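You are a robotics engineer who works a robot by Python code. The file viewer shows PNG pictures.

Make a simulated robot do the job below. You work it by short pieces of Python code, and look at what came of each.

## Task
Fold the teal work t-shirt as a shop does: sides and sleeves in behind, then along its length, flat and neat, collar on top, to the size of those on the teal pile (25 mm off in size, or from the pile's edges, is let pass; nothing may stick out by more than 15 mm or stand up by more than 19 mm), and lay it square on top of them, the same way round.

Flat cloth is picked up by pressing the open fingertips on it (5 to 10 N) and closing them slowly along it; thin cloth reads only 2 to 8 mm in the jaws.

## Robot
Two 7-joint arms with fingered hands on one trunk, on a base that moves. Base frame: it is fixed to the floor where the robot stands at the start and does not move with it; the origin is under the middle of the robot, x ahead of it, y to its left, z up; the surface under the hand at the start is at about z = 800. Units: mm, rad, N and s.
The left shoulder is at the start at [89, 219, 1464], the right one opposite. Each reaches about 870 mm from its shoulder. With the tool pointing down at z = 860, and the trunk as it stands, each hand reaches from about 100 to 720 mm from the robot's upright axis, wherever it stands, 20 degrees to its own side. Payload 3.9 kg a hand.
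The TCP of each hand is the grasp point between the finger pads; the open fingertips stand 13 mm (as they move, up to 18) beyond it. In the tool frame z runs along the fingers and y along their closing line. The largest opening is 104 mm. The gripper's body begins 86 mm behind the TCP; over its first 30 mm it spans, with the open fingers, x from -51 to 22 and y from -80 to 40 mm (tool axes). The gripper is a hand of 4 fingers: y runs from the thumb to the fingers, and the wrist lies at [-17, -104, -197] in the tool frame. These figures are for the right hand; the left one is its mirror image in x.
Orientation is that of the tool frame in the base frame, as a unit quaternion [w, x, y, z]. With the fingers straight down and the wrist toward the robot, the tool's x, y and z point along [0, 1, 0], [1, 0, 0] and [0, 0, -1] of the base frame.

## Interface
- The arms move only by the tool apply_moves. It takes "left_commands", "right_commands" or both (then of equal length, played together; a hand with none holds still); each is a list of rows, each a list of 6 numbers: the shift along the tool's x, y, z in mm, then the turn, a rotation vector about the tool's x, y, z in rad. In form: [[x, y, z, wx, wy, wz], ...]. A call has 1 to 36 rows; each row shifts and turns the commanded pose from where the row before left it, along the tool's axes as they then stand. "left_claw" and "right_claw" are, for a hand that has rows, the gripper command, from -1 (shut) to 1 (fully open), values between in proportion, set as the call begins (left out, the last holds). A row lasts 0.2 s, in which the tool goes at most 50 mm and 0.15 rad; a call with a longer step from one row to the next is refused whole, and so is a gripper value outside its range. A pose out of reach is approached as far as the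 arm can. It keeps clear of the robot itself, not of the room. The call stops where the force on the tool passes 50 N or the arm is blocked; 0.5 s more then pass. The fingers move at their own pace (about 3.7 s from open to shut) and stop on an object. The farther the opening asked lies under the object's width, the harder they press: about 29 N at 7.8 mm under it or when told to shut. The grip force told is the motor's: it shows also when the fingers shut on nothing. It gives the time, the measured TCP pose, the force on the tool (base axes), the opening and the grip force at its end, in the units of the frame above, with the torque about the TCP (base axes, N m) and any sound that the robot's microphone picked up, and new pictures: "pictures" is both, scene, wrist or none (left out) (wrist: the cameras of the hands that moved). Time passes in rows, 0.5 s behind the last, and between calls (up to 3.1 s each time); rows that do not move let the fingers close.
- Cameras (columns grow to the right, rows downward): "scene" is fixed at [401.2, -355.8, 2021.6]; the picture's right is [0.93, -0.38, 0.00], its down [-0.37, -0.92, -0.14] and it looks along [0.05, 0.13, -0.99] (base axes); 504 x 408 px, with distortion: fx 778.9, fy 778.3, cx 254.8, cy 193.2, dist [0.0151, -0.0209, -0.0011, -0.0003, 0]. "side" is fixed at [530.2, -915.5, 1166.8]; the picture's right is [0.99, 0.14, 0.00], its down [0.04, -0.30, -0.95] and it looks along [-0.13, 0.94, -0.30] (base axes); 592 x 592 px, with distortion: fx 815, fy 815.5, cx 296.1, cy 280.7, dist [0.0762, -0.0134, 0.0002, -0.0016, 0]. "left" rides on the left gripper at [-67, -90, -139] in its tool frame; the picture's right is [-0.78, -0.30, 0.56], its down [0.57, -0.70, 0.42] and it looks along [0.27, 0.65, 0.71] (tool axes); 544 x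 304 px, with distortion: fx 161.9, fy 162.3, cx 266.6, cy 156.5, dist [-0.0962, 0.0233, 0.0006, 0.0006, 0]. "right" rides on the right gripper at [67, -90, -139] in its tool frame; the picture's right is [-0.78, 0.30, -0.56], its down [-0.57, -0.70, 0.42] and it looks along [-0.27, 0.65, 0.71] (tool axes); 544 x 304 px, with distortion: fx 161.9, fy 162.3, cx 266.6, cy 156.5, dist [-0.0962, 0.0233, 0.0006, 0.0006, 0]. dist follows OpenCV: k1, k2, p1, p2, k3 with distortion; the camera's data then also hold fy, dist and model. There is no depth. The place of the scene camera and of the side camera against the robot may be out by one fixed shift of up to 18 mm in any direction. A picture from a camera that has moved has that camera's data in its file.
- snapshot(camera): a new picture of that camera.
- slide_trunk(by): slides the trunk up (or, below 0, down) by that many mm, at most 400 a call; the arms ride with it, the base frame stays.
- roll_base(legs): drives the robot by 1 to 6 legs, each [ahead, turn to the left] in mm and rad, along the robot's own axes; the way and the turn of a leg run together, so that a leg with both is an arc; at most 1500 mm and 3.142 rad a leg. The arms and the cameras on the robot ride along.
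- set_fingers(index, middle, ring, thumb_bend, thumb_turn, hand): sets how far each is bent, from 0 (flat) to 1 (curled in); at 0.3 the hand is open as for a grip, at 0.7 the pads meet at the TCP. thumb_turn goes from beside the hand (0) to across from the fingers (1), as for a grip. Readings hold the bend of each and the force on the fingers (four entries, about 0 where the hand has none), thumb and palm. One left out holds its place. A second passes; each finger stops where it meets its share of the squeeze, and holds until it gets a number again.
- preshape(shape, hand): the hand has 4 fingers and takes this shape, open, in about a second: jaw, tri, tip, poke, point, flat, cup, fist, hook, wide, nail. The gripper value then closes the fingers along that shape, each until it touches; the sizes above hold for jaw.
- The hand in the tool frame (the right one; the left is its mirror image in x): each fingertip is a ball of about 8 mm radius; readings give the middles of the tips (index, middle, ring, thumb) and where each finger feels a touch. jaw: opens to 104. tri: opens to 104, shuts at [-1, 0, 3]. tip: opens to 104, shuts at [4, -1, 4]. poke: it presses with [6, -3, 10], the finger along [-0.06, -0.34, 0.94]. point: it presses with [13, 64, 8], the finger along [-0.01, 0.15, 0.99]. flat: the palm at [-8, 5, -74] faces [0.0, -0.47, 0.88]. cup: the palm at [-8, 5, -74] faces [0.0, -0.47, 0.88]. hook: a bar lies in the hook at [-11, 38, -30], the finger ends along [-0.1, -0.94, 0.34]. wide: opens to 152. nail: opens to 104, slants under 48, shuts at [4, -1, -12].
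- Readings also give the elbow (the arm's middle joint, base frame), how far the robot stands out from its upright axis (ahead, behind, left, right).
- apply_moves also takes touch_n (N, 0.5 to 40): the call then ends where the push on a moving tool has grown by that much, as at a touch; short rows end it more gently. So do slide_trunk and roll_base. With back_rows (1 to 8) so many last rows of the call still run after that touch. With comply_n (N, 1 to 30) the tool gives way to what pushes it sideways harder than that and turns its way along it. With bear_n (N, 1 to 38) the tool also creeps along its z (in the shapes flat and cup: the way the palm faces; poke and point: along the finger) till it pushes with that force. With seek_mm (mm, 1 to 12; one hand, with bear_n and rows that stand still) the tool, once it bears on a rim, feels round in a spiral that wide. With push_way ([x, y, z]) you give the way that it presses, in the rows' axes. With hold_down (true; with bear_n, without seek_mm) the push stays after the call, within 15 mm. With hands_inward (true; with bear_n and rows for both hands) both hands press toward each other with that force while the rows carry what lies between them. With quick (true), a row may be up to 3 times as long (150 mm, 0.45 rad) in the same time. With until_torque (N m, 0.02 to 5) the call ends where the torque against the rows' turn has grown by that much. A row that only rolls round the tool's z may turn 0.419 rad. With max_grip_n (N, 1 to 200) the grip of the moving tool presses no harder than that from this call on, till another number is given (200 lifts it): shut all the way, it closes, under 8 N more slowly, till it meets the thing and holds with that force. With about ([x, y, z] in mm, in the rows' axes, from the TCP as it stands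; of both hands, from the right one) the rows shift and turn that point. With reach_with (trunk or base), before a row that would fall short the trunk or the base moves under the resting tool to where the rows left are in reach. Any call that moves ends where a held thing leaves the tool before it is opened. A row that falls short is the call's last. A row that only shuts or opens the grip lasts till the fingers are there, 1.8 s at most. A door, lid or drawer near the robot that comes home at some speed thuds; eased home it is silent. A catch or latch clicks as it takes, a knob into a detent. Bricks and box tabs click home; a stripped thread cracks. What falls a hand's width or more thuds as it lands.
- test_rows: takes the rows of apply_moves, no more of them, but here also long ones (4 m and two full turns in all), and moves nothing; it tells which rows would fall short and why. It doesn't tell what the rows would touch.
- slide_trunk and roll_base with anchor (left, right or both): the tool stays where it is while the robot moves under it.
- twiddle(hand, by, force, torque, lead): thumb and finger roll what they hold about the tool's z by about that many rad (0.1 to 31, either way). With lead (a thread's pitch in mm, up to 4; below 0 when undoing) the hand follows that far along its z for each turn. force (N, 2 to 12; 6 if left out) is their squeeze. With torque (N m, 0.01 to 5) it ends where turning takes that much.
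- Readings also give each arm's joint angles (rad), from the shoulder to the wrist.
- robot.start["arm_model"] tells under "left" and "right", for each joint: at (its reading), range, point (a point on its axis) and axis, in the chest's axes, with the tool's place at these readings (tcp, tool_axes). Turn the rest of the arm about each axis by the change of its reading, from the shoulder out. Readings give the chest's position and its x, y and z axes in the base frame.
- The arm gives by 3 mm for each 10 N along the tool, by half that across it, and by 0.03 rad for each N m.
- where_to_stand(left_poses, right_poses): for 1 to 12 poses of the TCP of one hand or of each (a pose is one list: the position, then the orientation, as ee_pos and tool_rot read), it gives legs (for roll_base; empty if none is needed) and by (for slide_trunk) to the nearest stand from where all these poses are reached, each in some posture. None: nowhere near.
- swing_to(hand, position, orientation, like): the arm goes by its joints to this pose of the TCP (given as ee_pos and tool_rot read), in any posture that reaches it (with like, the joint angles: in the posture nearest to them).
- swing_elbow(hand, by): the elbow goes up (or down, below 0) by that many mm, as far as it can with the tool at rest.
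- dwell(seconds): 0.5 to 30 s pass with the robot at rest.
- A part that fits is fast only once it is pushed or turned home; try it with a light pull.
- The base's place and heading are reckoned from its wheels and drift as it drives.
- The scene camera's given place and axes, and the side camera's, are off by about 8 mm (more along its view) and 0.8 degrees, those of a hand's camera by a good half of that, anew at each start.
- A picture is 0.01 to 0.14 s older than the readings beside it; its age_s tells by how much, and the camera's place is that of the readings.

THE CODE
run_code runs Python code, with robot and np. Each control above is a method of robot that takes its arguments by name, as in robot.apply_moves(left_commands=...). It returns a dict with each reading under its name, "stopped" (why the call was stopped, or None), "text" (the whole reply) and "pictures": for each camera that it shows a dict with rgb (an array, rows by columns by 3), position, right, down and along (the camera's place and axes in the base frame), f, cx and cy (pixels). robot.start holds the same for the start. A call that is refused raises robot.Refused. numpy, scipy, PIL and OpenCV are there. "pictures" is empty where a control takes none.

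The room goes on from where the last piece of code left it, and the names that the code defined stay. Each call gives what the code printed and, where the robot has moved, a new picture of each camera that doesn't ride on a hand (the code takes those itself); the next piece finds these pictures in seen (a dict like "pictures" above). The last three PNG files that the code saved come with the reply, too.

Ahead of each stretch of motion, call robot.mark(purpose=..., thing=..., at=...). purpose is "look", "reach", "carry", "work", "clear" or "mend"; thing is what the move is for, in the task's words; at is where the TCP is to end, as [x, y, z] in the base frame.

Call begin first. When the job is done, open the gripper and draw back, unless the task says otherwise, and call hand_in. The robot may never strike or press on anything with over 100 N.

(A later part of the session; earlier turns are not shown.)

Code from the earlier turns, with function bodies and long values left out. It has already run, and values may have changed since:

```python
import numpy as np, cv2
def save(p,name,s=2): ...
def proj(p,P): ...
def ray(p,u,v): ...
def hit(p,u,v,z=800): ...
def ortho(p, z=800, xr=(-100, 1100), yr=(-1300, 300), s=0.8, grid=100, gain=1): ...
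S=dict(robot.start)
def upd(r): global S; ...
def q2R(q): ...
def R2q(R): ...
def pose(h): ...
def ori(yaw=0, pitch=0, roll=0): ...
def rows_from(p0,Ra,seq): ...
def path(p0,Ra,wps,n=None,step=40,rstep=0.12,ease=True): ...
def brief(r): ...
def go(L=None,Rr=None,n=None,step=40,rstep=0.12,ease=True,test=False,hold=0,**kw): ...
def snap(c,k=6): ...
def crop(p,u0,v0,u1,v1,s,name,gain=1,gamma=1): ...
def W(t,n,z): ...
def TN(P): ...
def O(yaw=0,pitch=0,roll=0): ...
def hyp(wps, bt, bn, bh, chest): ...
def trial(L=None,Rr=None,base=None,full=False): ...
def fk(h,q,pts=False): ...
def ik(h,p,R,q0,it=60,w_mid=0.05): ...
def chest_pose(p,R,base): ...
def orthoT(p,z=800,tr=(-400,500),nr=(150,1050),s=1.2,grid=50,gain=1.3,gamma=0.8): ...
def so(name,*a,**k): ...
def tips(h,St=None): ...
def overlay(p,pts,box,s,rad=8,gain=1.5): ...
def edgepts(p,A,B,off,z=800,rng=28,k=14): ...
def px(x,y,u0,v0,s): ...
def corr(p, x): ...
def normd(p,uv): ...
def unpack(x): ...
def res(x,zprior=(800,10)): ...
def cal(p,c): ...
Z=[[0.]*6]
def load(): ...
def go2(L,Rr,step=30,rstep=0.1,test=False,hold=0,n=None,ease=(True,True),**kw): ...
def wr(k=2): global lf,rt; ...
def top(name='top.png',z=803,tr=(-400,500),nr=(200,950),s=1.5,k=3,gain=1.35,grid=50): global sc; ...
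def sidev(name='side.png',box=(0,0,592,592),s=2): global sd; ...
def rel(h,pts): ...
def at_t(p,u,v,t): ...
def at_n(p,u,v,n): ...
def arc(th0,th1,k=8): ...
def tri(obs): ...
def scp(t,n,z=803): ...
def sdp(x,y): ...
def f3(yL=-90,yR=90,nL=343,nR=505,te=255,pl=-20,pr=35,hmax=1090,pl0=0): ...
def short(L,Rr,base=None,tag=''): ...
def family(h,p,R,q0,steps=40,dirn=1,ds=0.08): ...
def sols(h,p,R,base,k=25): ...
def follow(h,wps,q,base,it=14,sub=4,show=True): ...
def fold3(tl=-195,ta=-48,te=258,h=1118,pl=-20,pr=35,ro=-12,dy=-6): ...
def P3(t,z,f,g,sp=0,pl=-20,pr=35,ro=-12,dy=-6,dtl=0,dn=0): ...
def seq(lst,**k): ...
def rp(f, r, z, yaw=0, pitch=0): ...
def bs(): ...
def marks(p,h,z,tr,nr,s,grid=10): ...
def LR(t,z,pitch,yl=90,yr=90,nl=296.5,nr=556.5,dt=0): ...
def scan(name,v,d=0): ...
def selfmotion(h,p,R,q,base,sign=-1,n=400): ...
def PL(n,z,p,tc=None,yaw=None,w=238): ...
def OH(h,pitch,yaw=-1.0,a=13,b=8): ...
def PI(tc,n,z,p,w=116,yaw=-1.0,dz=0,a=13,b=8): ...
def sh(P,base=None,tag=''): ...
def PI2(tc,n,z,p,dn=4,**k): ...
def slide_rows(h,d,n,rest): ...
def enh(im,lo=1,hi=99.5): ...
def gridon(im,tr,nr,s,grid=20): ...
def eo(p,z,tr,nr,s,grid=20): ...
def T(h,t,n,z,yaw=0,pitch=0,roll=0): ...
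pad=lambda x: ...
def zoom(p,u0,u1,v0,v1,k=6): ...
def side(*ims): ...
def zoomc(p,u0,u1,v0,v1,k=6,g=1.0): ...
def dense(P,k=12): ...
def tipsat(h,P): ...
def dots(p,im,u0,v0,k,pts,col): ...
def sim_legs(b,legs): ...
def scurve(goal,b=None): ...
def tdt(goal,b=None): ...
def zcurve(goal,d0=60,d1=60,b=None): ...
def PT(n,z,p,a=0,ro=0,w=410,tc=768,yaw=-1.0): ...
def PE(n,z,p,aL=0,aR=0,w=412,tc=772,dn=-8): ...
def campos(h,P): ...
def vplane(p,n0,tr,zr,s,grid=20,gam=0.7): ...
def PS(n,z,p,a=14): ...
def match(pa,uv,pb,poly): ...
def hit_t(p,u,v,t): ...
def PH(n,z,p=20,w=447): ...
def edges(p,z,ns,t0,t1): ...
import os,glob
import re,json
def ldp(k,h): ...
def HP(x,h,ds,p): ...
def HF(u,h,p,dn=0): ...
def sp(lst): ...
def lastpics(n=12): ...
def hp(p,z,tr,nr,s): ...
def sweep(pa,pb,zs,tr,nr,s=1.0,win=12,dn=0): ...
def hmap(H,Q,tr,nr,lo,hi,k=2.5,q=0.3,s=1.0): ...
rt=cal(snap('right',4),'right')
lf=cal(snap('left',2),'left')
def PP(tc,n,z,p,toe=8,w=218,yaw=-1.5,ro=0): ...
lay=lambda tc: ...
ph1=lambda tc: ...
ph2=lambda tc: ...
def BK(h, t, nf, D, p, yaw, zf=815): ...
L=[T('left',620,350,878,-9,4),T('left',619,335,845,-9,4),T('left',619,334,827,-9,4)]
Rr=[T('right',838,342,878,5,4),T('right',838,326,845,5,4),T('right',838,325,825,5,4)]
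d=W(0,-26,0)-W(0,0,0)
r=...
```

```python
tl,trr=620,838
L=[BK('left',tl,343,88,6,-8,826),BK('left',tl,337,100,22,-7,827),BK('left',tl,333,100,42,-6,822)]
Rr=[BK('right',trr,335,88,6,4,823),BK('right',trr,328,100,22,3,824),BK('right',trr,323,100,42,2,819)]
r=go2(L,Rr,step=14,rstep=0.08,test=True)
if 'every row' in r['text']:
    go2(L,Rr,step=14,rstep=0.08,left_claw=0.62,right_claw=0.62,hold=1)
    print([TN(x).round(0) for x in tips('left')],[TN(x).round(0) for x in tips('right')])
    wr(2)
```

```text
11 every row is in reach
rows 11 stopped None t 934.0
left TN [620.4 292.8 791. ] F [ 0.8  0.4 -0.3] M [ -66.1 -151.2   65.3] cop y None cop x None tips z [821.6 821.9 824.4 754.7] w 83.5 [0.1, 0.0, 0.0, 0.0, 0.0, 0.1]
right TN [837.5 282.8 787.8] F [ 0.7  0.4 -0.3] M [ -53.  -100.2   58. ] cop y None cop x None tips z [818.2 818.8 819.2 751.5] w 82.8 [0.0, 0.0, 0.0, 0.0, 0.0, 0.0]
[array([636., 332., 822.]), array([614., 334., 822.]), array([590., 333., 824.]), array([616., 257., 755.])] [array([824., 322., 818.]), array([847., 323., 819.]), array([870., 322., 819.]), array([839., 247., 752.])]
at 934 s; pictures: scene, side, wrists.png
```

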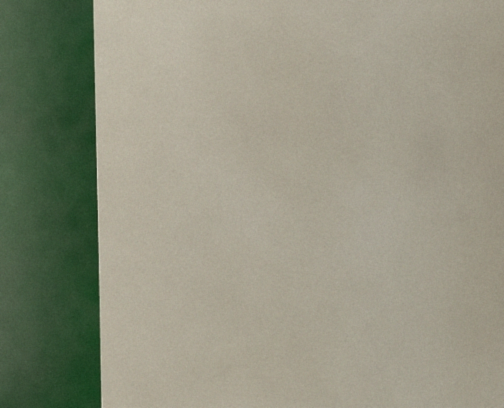

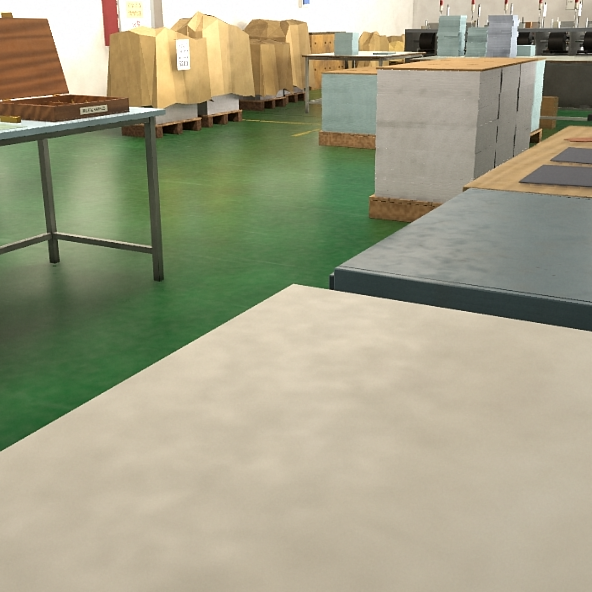

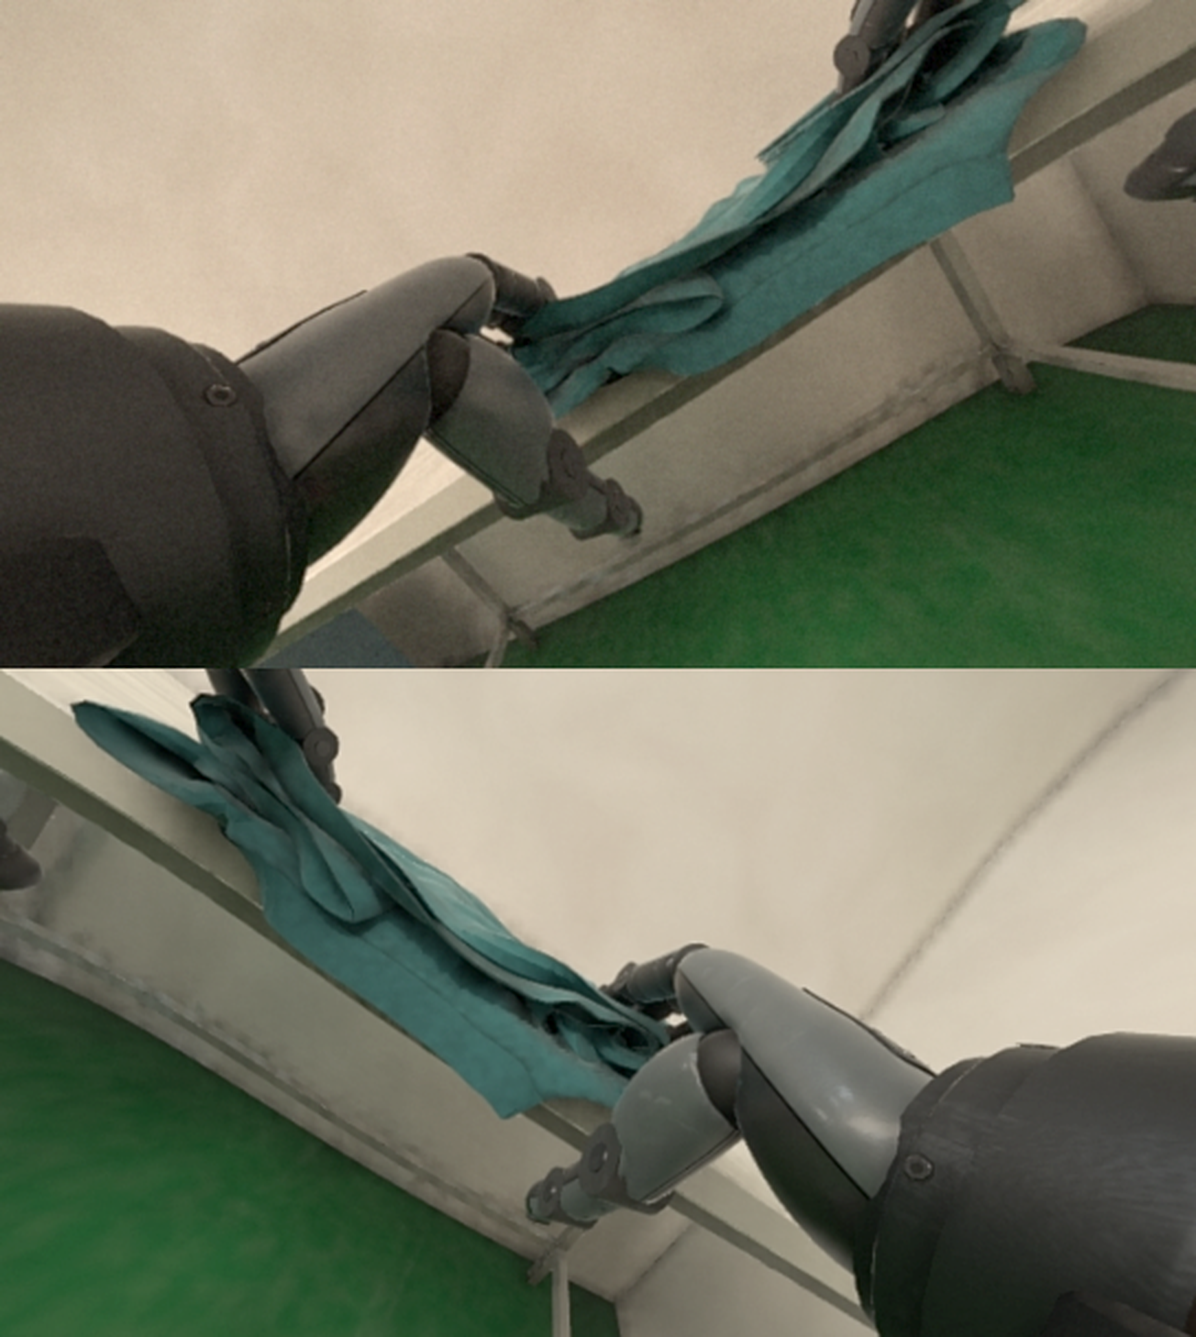

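```python
def BKrows(nfL,nfR,D,zl,zr,n,claw,hold=1):
    a={}
    for h,P in (('left',BK('left',tl,nfL,D,42,-6,zl)),('right',BK('right',trr,nfR,D,42,2,zr))):
        p,R=pose(h);v=R.inv().apply(P[0]-p)/n;a[h+'_commands']=[list(v)+[0,0,0]]*n+Z*hold;a[h+'_claw']=claw
    r=upd(robot.apply_moves(**a));print(r['stopped']);load()
    print([TN(x).round(0) for x in tips('left')],[TN(x).round(0) for x in tips('right')])
BKrows(332,322,80,817,813.5,4,0.23)
BKrows(310,300,50,816,812.5,6,-0.35)
wr(2)
```

```text
None
left TN [620.5 299.9 793.7] F [ 0.5  1.7 -1.6] M [-137.9 -128.8   58.3] cop y 87.4 cop x -81.6 tips z [817.4 817.2 820.5 764.4] w 64.5 [0.1, 0.0, 0.0, 0.0, 0.0, 0.0]
right TN [838.7 289.5 790.1] F [ 1.4  1.2 -1.6] M [-122.1 -115.5   44.2] cop y 77.6 cop x -73.3 tips z [813.7 814.  815.6 761.7] w 64.5 [0.1, 0.0, 0.0, 0.1, 0.0, 0.0]
[array([634., 331., 817.]), array([613., 334., 817.]), array([591., 333., 820.]), array([618., 272., 764.])] [array([828., 322., 814.]), array([848., 323., 814.]), array([871., 320., 816.]), array([840., 262., 762.])]
None
left TN [619.8 288.9 804.7] F [-0.2  5.2 -4.7] M [-187.8 -137.2  118. ] cop y 39.8 cop x -29.1 tips z [815.4 815.7 815.2 792. ] w 25.2 [0.0, 0.1, 0.0, 0.1, 0.0, 0.0]
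right TN [836.6 278.4 802. ] F [ 1.4  4.6 -5.2] M [-169.6 -107.4   10.6] cop y 32.7 cop x -20.7 tips z [811.9 812.3 811.1 791. ] w 22.5 [0.1, 0.0, 0.0, 0.0, 0.1, 0.0]
[array([631., 304., 815.]), array([611., 308., 816.]), array([590., 305., 815.]), array([619., 278., 792.])] [array([828., 293., 812.]), array([847., 296., 812.]), array([867., 291., 811.]), array([836., 270., 791.])]
at 938 s; pictures: scene, side, wrists.png
```

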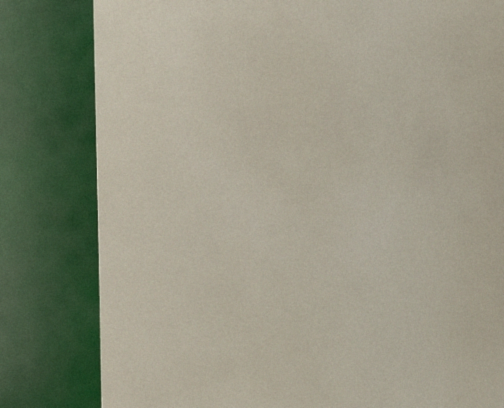

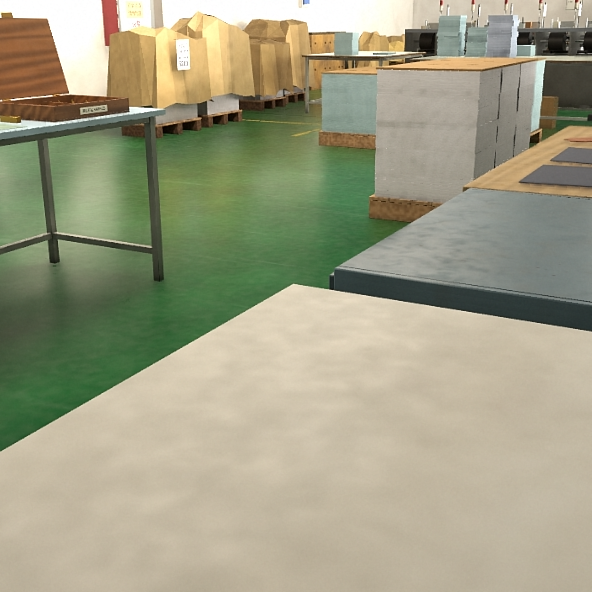

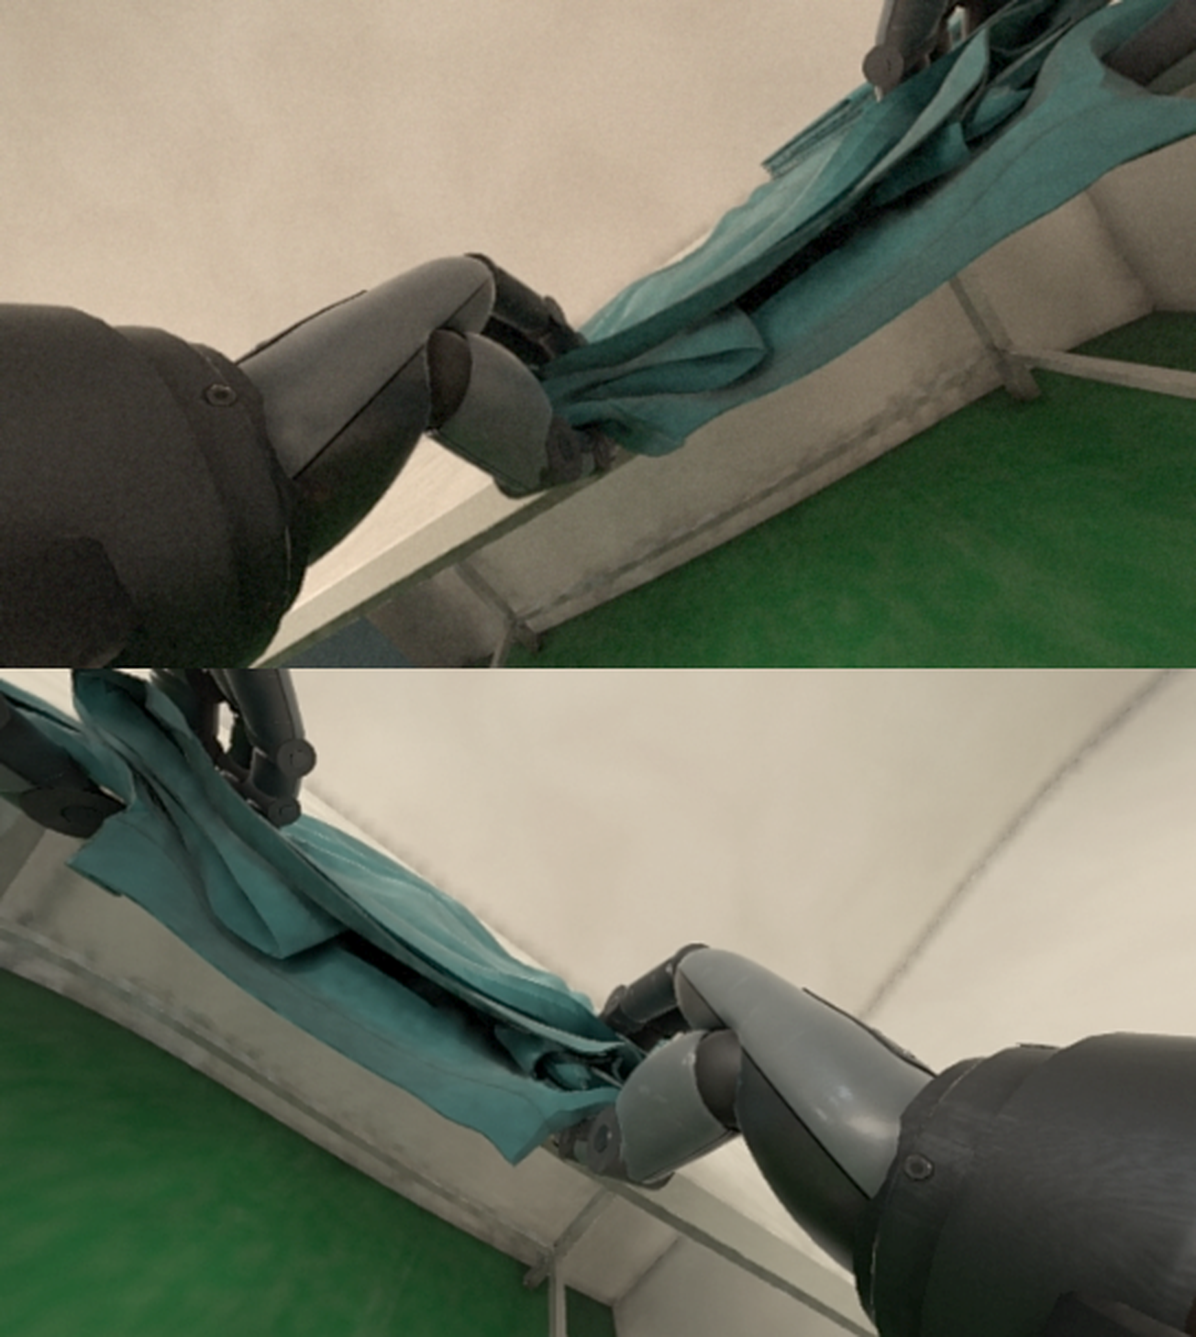

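```python
BKrows(293,282,22,817,813.5,5,-1,hold=3)
robot.mark(purpose='carry',thing='folded t-shirt onto the teal pile',at=list(W(1180,865,892)))
L=[T('left',619,290,835,-7,38),T('left',618,325,890,-8,22)]
Rr=[T('right',838,280,833,3,38),T('right',839,316,890,4,22)]
go2(L,Rr,step=14,rstep=0.08,hold=1)
wr(2)
```

```text
None
left TN [620.2 283.2 812. ] F [-0.2  4.5 -2.4] M [-133.5 -108.8   49.5] cop y 55.9 cop x -45.6 tips z [819.4 819.8 818.7 810. ] w 13.0 [0.1, 0.0, 0.1, 0.1, 0.0, 0.0]
right TN [838.4 272.2 807.9] F [ 2.2  4.7 -2.2] M [-147.2 -131.9   42.9] cop y 67.0 cop x -60.0 tips z [815.  815.4 814.2 803.9] w 12.0 [0.1, 0.0, 0.0, 0.0, 0.0, 0.1]
[array([630., 297., 819.]), array([610., 300., 820.]), array([591., 295., 819.]), array([621., 280., 810.])] [array([830., 286., 815.]), array([849., 287., 815.]), array([869., 281., 814.]), array([837., 268., 804.])]
rows 9 stopped None t 942.8
left TN [617.7 324.4 887.5] F [-0.3  0.3  0.2] M [ -10.2 -140.4   62.3] cop y None cop x None tips z [889.4 888.4 889.5 886.7] w 10.0 [0.0, 0.0, 0.1, 0.1, 0.1, 0.0]
right TN [838.9 315.6 887.3] F [1.9 0.4 0.4] M [  -0.1 -100.8   56.9] cop y None cop x None tips z [889.5 888.6 888.4 885.5] w 8.5 [0.1, 0.0, 0.0, 0.0, 0.0, 0.1]
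at 943 s; pictures: scene, side, wrists.png
```

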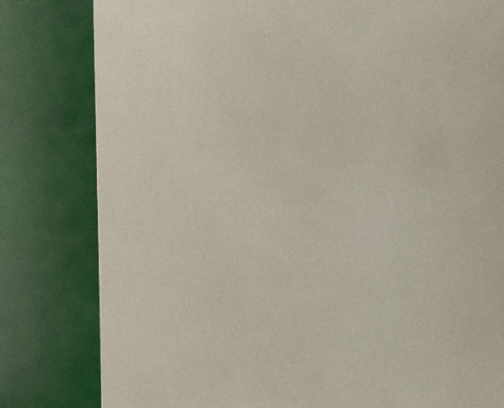

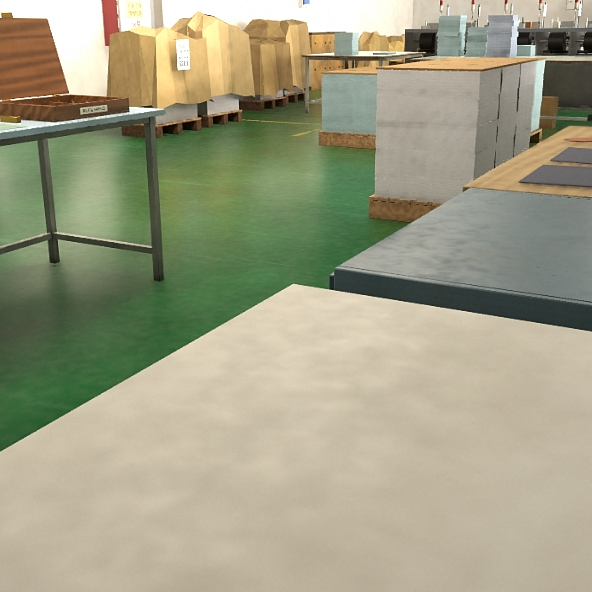

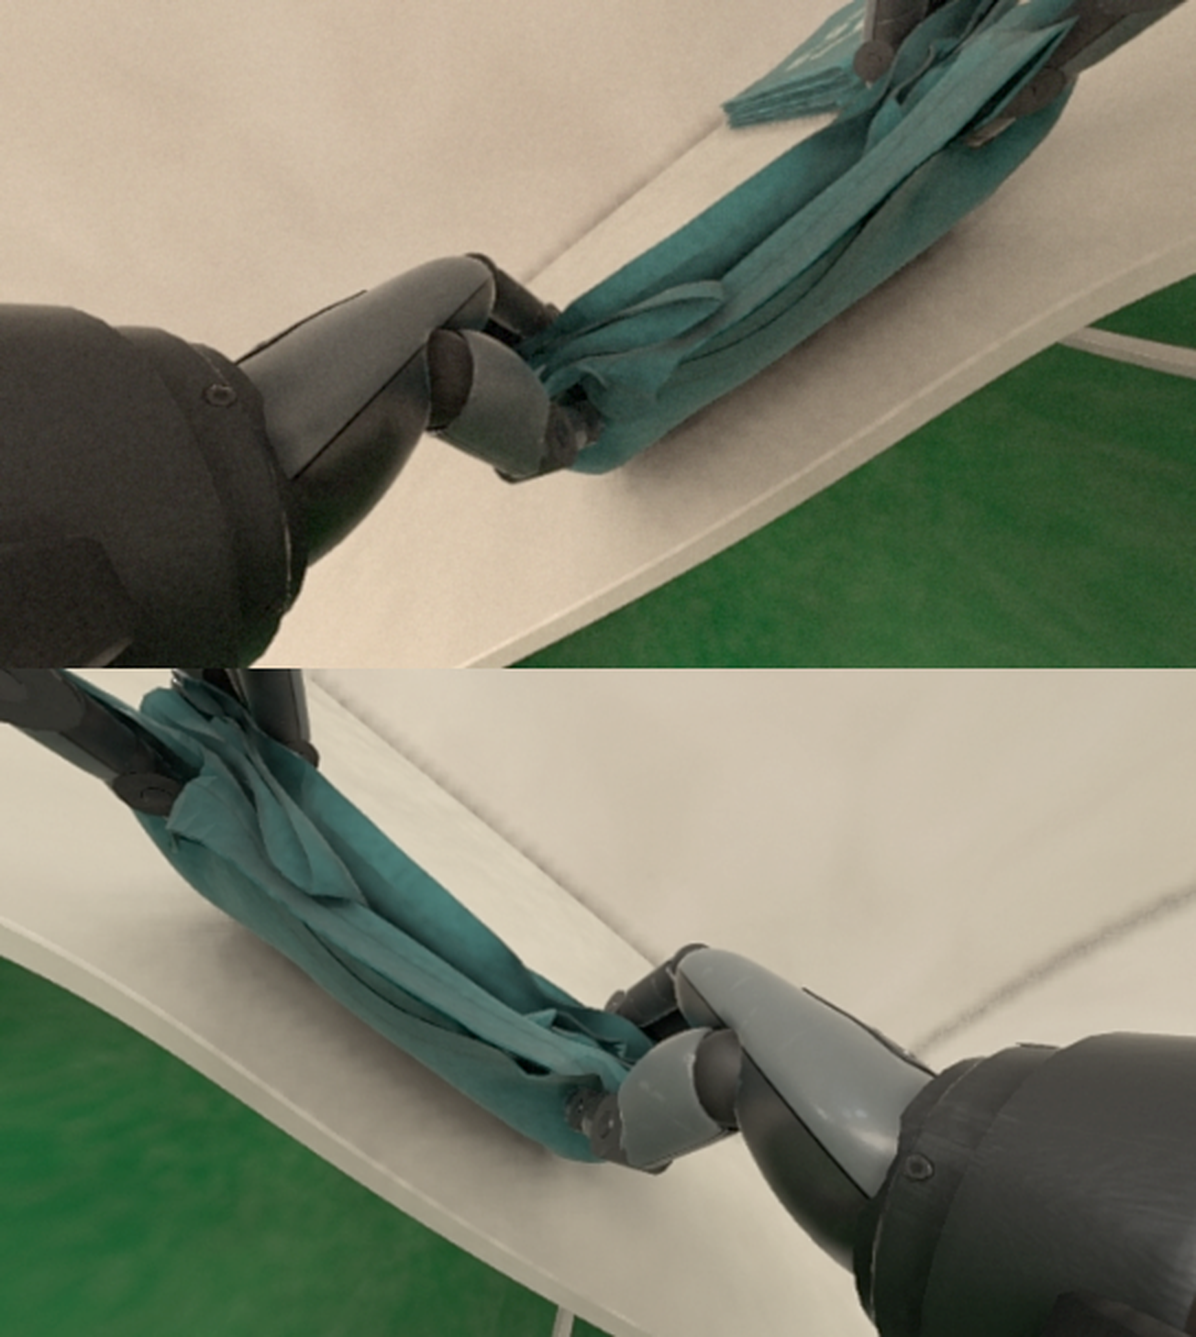

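```python
print(S.get('left_grip_force'),S.get('right_grip_force'),[k for k in S if 'grip' in k])
lift=[PP(729,380,960,12,7,222,-2),PP(733,440,1035,6,8,222,-2),PP(738,465,1090,4,9,222,-2)]
r=go2(*sp(lift),step=22,rstep=0.08,test=True)
for p in (0,5,10):
    short(*sp([PP(1180,598,1170,p,10,222),PP(1180,600,1112,p-2,10,222),PP(1180,680,1040,-6,10,222),PP(1180,752,975,-14,10,222)]),(1000,50,-2.5,1335),'ph1 p%d'%p)
if 'every row' in r['text']:
    go2(*sp(lift),step=22,rstep=0.08)
    r=upd(robot.slide_trunk(by=82));brief(r);load()
    wr(2)
```

```text
None None ['left_gripper_force', 'right_gripper_force']
14 every row is in reach
ph1 p0 (1000, 50, -2.5, 1335) every row is in reach
ph1 p5 (1000, 50, -2.5, 1335) every row is in reach
ph1 p10 (1000, 50, -2.5, 1335) every row is in reach
rows 14 stopped None t 946.4
left TN [ 627.4  469.2 1090. ] F [-0.2 -0.1  0.3] M [-64.6 -91.5  23.7] cop y None cop x None tips z [1086.3 1086.4 1089.5 1089.9] w 9.5 [0.0, 0.1, 0.0, 0.0, 0.0, 0.0]
right TN [ 848.4  461.6 1090.7] F [1.5 0.4 0.6] M [  29.8 -103.3   62.8] cop y None cop x None tips z [1086.8 1086.  1089.3 1089.9] w 5.5 [0.0, 0.1, 0.0, 0.0, 0.0, 0.0]
stopped: None
left pos [ 233.7 -748.4 1171.2] F [0.3, 0.0, -0.6] w 9.5 gf 29.2
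right pos [ 152.3 -953.4 1171.1] F [0.7, 0.7, -0.9] w 5.5 gf 29.1
base [-429.7, -669.4, -0.385] chest [-426.8, -670.0, 1334.1] t 948.3
left TN [ 627.5  470.1 1171.2] F [0.2 0.2 0.6] M [ -35.2 -122.5   51.5] cop y None cop x None tips z [1167.5 1167.6 1170.7 1171.1] w 9.5 [0.0, 0.0, 0.1, 0.0, 0.1, 0.0]
right TN [ 847.9  461.8 1171.1] F [0.8 0.5 0.9] M [  5.6 -23.   18.4] cop y None cop x None tips z [1167.1 1166.4 1169.8 1170.3] w 5.5 [0.1, 0.0, 0.1, 0.0, 0.0, 0.0]
at 949 s; pictures: scene, side, wrists.png
```

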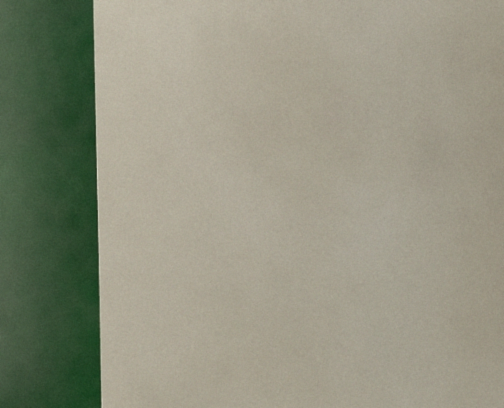

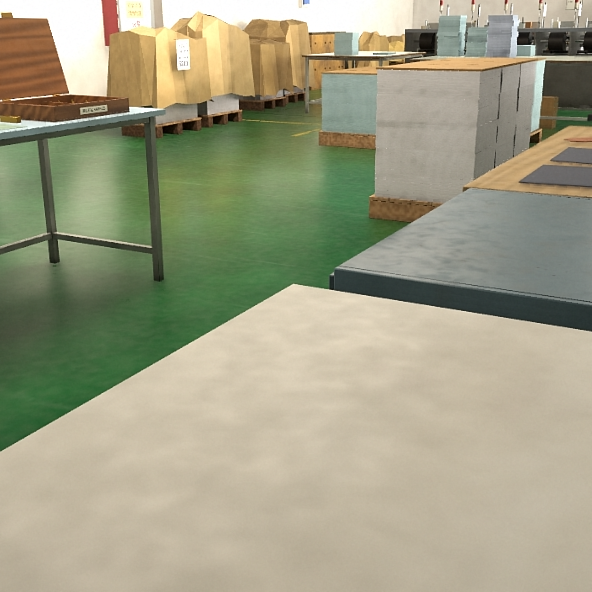

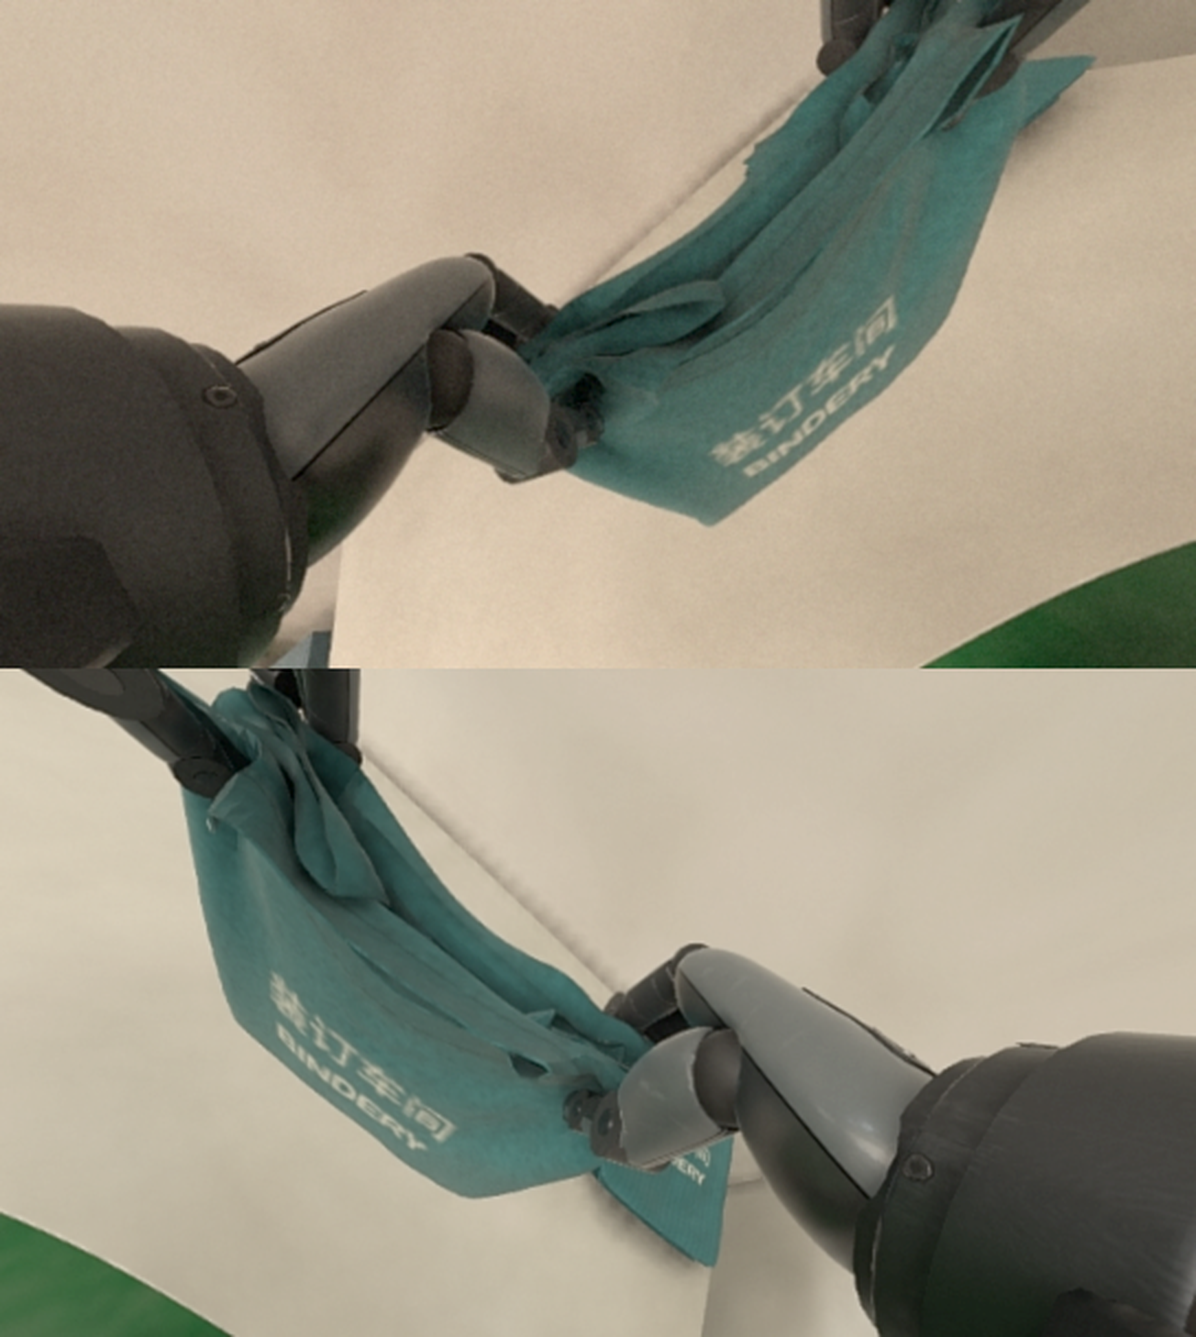

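```python
u=lambda x,y:(x/2.2,y/2.2);v_=lambda x,y:(x/2.2,(y-669)/2.2)
print('botL',tri([(lf,u(711,524)),(rt,v_(235,1020))]),'botR',tri([(lf,u(947,320)),(rt,v_(472,1197))]))
for z in (810,847):print(z,TN(hit(rt,*v_(716,1264),z)).round(0),TN(hit(rt,*v_(596,1175),z)).round(0),TN(hit(lf,*u(1094,58),z)).round(0))
save(orthoT(rt,847,(980,1400),(520,1000),1.8,grid=50),'a.png',1)
print(zcurve((1000,45,-2.5),0,60)); bs()
```

```text
botL (array([592.1, 466.4, 895.5]), [0.4, 0.4]) botR (array([878.4, 452.5, 946. ]), [1.4, 1.2])
810 [1374.  622.  810.] [1072.  624.  810.] [1361.  613.  810.]
847 [1331.  602.  847.] [1051.  605.  847.] [1310.  594.  847.]
base t,n [ 774.4 -181.6] heading -2.6 chest 1334.1
[[  0.   -0.8]
 [265.3   0. ]
 [ 60.    0.8]] [[ 774.4 -181.6  -49. ]
 [ 974.6   -7.6  -49. ]
 [1000.    45.    -2.5]]
[[0.0, -0.8105538025174216], [265.26872442726943, 0.0], [60.0, 0.8115813670786691]]
base t,n [ 774.4 -181.6] heading -2.6 chest 1334.1
at 949 s; pictures: a.png
```

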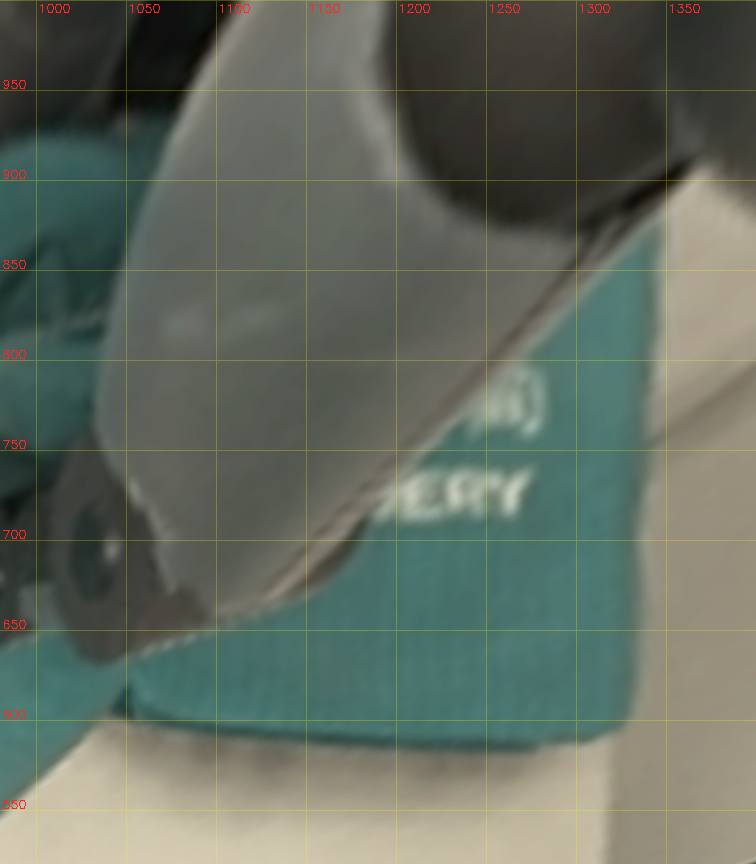

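```python
fs=[(int(re.match(r'pics/(\d+)_',f).group(1)),f) for f in glob.glob('pics/*left.png')];fs.sort()
cand=None
for k,f in fs[::-1][:80]:
    j=json.load(open(f.replace('.png','.json')));q=TN(np.array(j['position']))
    if abs(q[0]-565)<8 and abs(q[1]-249)<8: cand=k;break
pw=ldp(cand,'left');print(cand)
for xy in [(1060,231),(1190,224)]:print(TN(hit(pw,*u(*xy),0)).round(0))
save(orthoT(pw,0,(600,2600),(-900,1200),0.45,grid=200),'a.png',1)
```

```text
2348
[1640.  300.    0.]
[1631.  166.    0.]
at 949 s; pictures: a.png
```

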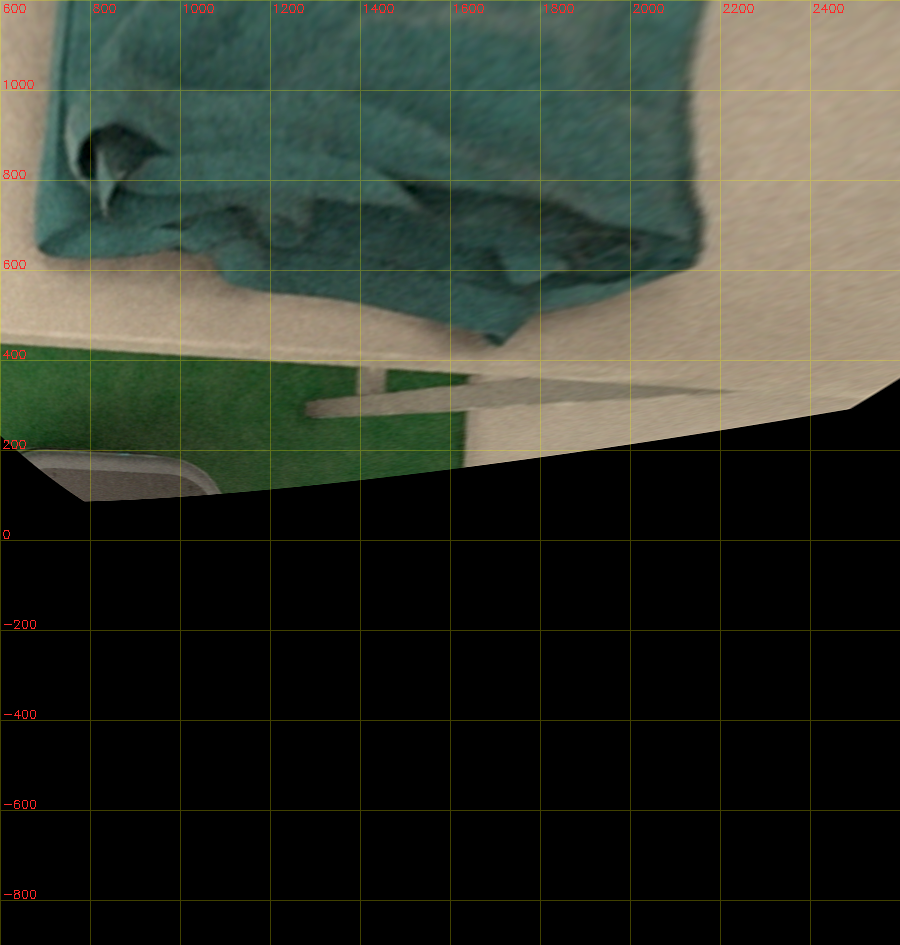

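```python
b0=bs()
def relh(P):
    q=TN(P)[:2]-np.array(b0[:2]);a=np.radians(b0[2]);return np.array([-q[0]*np.sin(a)+q[1]*np.cos(a),-q[0]*np.cos(a)-q[1]*np.sin(a)])
hr=relh(pose('right')[0]);hl=relh(pose('left')[0]);print(hl,hr)
print({k:S[k] for k in S if 'elbow' in k or 'stand' in k or 'extent' in k})
for d0,d1,gn in [(0,60,45),(40,160,50),(60,240,55),(20,260,55)]:
    legs=zcurve((1000,gn,-2.5),d0,d1,b0)
    fine=[[l[0]/8,l[1]/8] for l in legs for _ in range(8)];tr_=np.array(sim_legs(b0,fine))
    a=np.radians(tr_[:,2]);pt=lambda h:np.c_[tr_[:,0]-h[0]*np.sin(a)-h[1]*np.cos(a),tr_[:,1]+h[0]*np.cos(a)-h[1]*np.sin(a)]
    print('  right hand max t',pt(hr)[:,0].max().round(),'min n',pt(hr)[:,1].min().round(),'end',pt((hl+hr)/2)[-1].round())
```

```text
base t,n [ 774.4 -181.6] heading -2.6 chest 1334.1
[644.5 175.9] [646.1 -44.6]
{'left_elbow': [-24.8, -405.9, 1204.9], 'right_elbow': [-254.0, -1132.9, 1287.9], 'stands out': [700.0, 240.0, 470.0, 430.0]}
[[  0.   -0.8]
 [265.3   0. ]
 [ 60.    0.8]] [[ 774.4 -181.6  -49. ]
 [ 974.6   -7.6  -49. ]
 [1000.    45.    -2.5]]
  right hand max t 1492.0 min n 209.0 end [963. 693.]
[[ 40.   -1. ]
 [142.5   0. ]
 [160.    1. ]] [[ 794.6 -149.1  -61.1]
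 [ 919.3  -80.2  -61.1]
 [1000.    50.    -2.5]]
  right hand max t 1506.0 min n 124.0 end [963. 698.]
[[ 60.   -1.2]
 [ 54.4   0. ]
 [240.    1.2]] [[ 809.1 -137.4  -73.6]
 [ 861.3 -122.   -73.6]
 [1000.    55.    -2.5]]
  right hand max t 1494.0 min n 2.0 end [963. 703.]
[[ 20.   -1.2]
 [ 72.9   0. ]
 [260.    1.2]] [[ 785.7 -166.4  -70.4]
 [ 854.3 -142.   -70.4]
 [1000.    55.    -2.5]]
  right hand max t 1478.0 min n 8.0 end [963. 703.]
at 949 s; pictures: none, as the robot has not moved
```

```python
legs=zcurve((998,45,-2.5),0,60)
r=upd(robot.roll_base(legs=legs));brief(r);bs();load()
way=[PP(1080,625,1172,4,10,222,-2.3),PP(1183,572,1172,4,10,222,-2.3)]
r2=go2(*sp(way),step=26,test=True)
if r['stopped'] is None and 'every row' in r2['text']:
    go2(*sp(way),step=26,hold=2)
wr(3)
save(np.hstack([orthoT(p,847,(980,1400),(500,1000),1.6,grid=50) for p in (lf,rt)]),'a.png',1)
```

```text
base t,n [ 774.4 -181.6] heading -2.6 chest 1334.1
[[  0.   -0.8]
 [263.8   0. ]
 [ 60.    0.8]] [[ 774.4 -181.6  -48.7]
 [ 972.8   -7.6  -48.7]
 [ 998.    45.    -2.5]]
stopped: None
left pos [  362.2 -1040.4  1172.3] F [-0.1, 0.0, -0.5] w 7.5 gf 28.7
right pos [  280.2 -1246.1  1172.4] F [0.3, 1.4, -0.5] w 5.2 gf 29.0
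base [-299.8, -964.2, -0.38] chest [-298.3, -960.8, 1334.1] t 955.5
base t,n [1009.    39.3] heading -2.3 chest 1334.1
left TN [ 859.8  688.7 1172.3] F [-0.1 -0.1  0.5] M [ -71.6 -124.1   51.6] cop y None cop x None tips z [1167.6 1168.7 1171.7 1171.5] w 7.5 [0.0, 0.1, 0.0, 0.0, 0.0, 0.0]
right TN [1081.1  680.1 1172.4] F [ 1.4 -0.   0.5] M [ -5.2 -76.7  84.8] cop y None cop x None tips z [1169.4 1167.7 1171.  1171.6] w 5.2 [0.0, 0.0, 0.0, 0.0, 0.0, 0.0]
12 every row is in reach
rows 12 stopped None t 959.2
left TN [1072.4  576.8 1170.9] F [-0.1  0.2  0.5] M [-35.8 -98.6  43.6] cop y None cop x None tips z [1166.2 1167.2 1170.2 1170.1] w 7.5 [0.0, 0.0, 0.1, 0.0, 0.1, 0.0]
right TN [1293.5  568.4 1172. ] F [1.2 0.4 0.8] M [ 32.7 -41.9  57.2] cop y None cop x None tips z [1169.  1167.3 1170.5 1171.2] w 5.2 [0.1, 0.1, 0.0, 0.0, 0.0, 0.0]
at 960 s; pictures: scene, side, wrists.png, a.png
```

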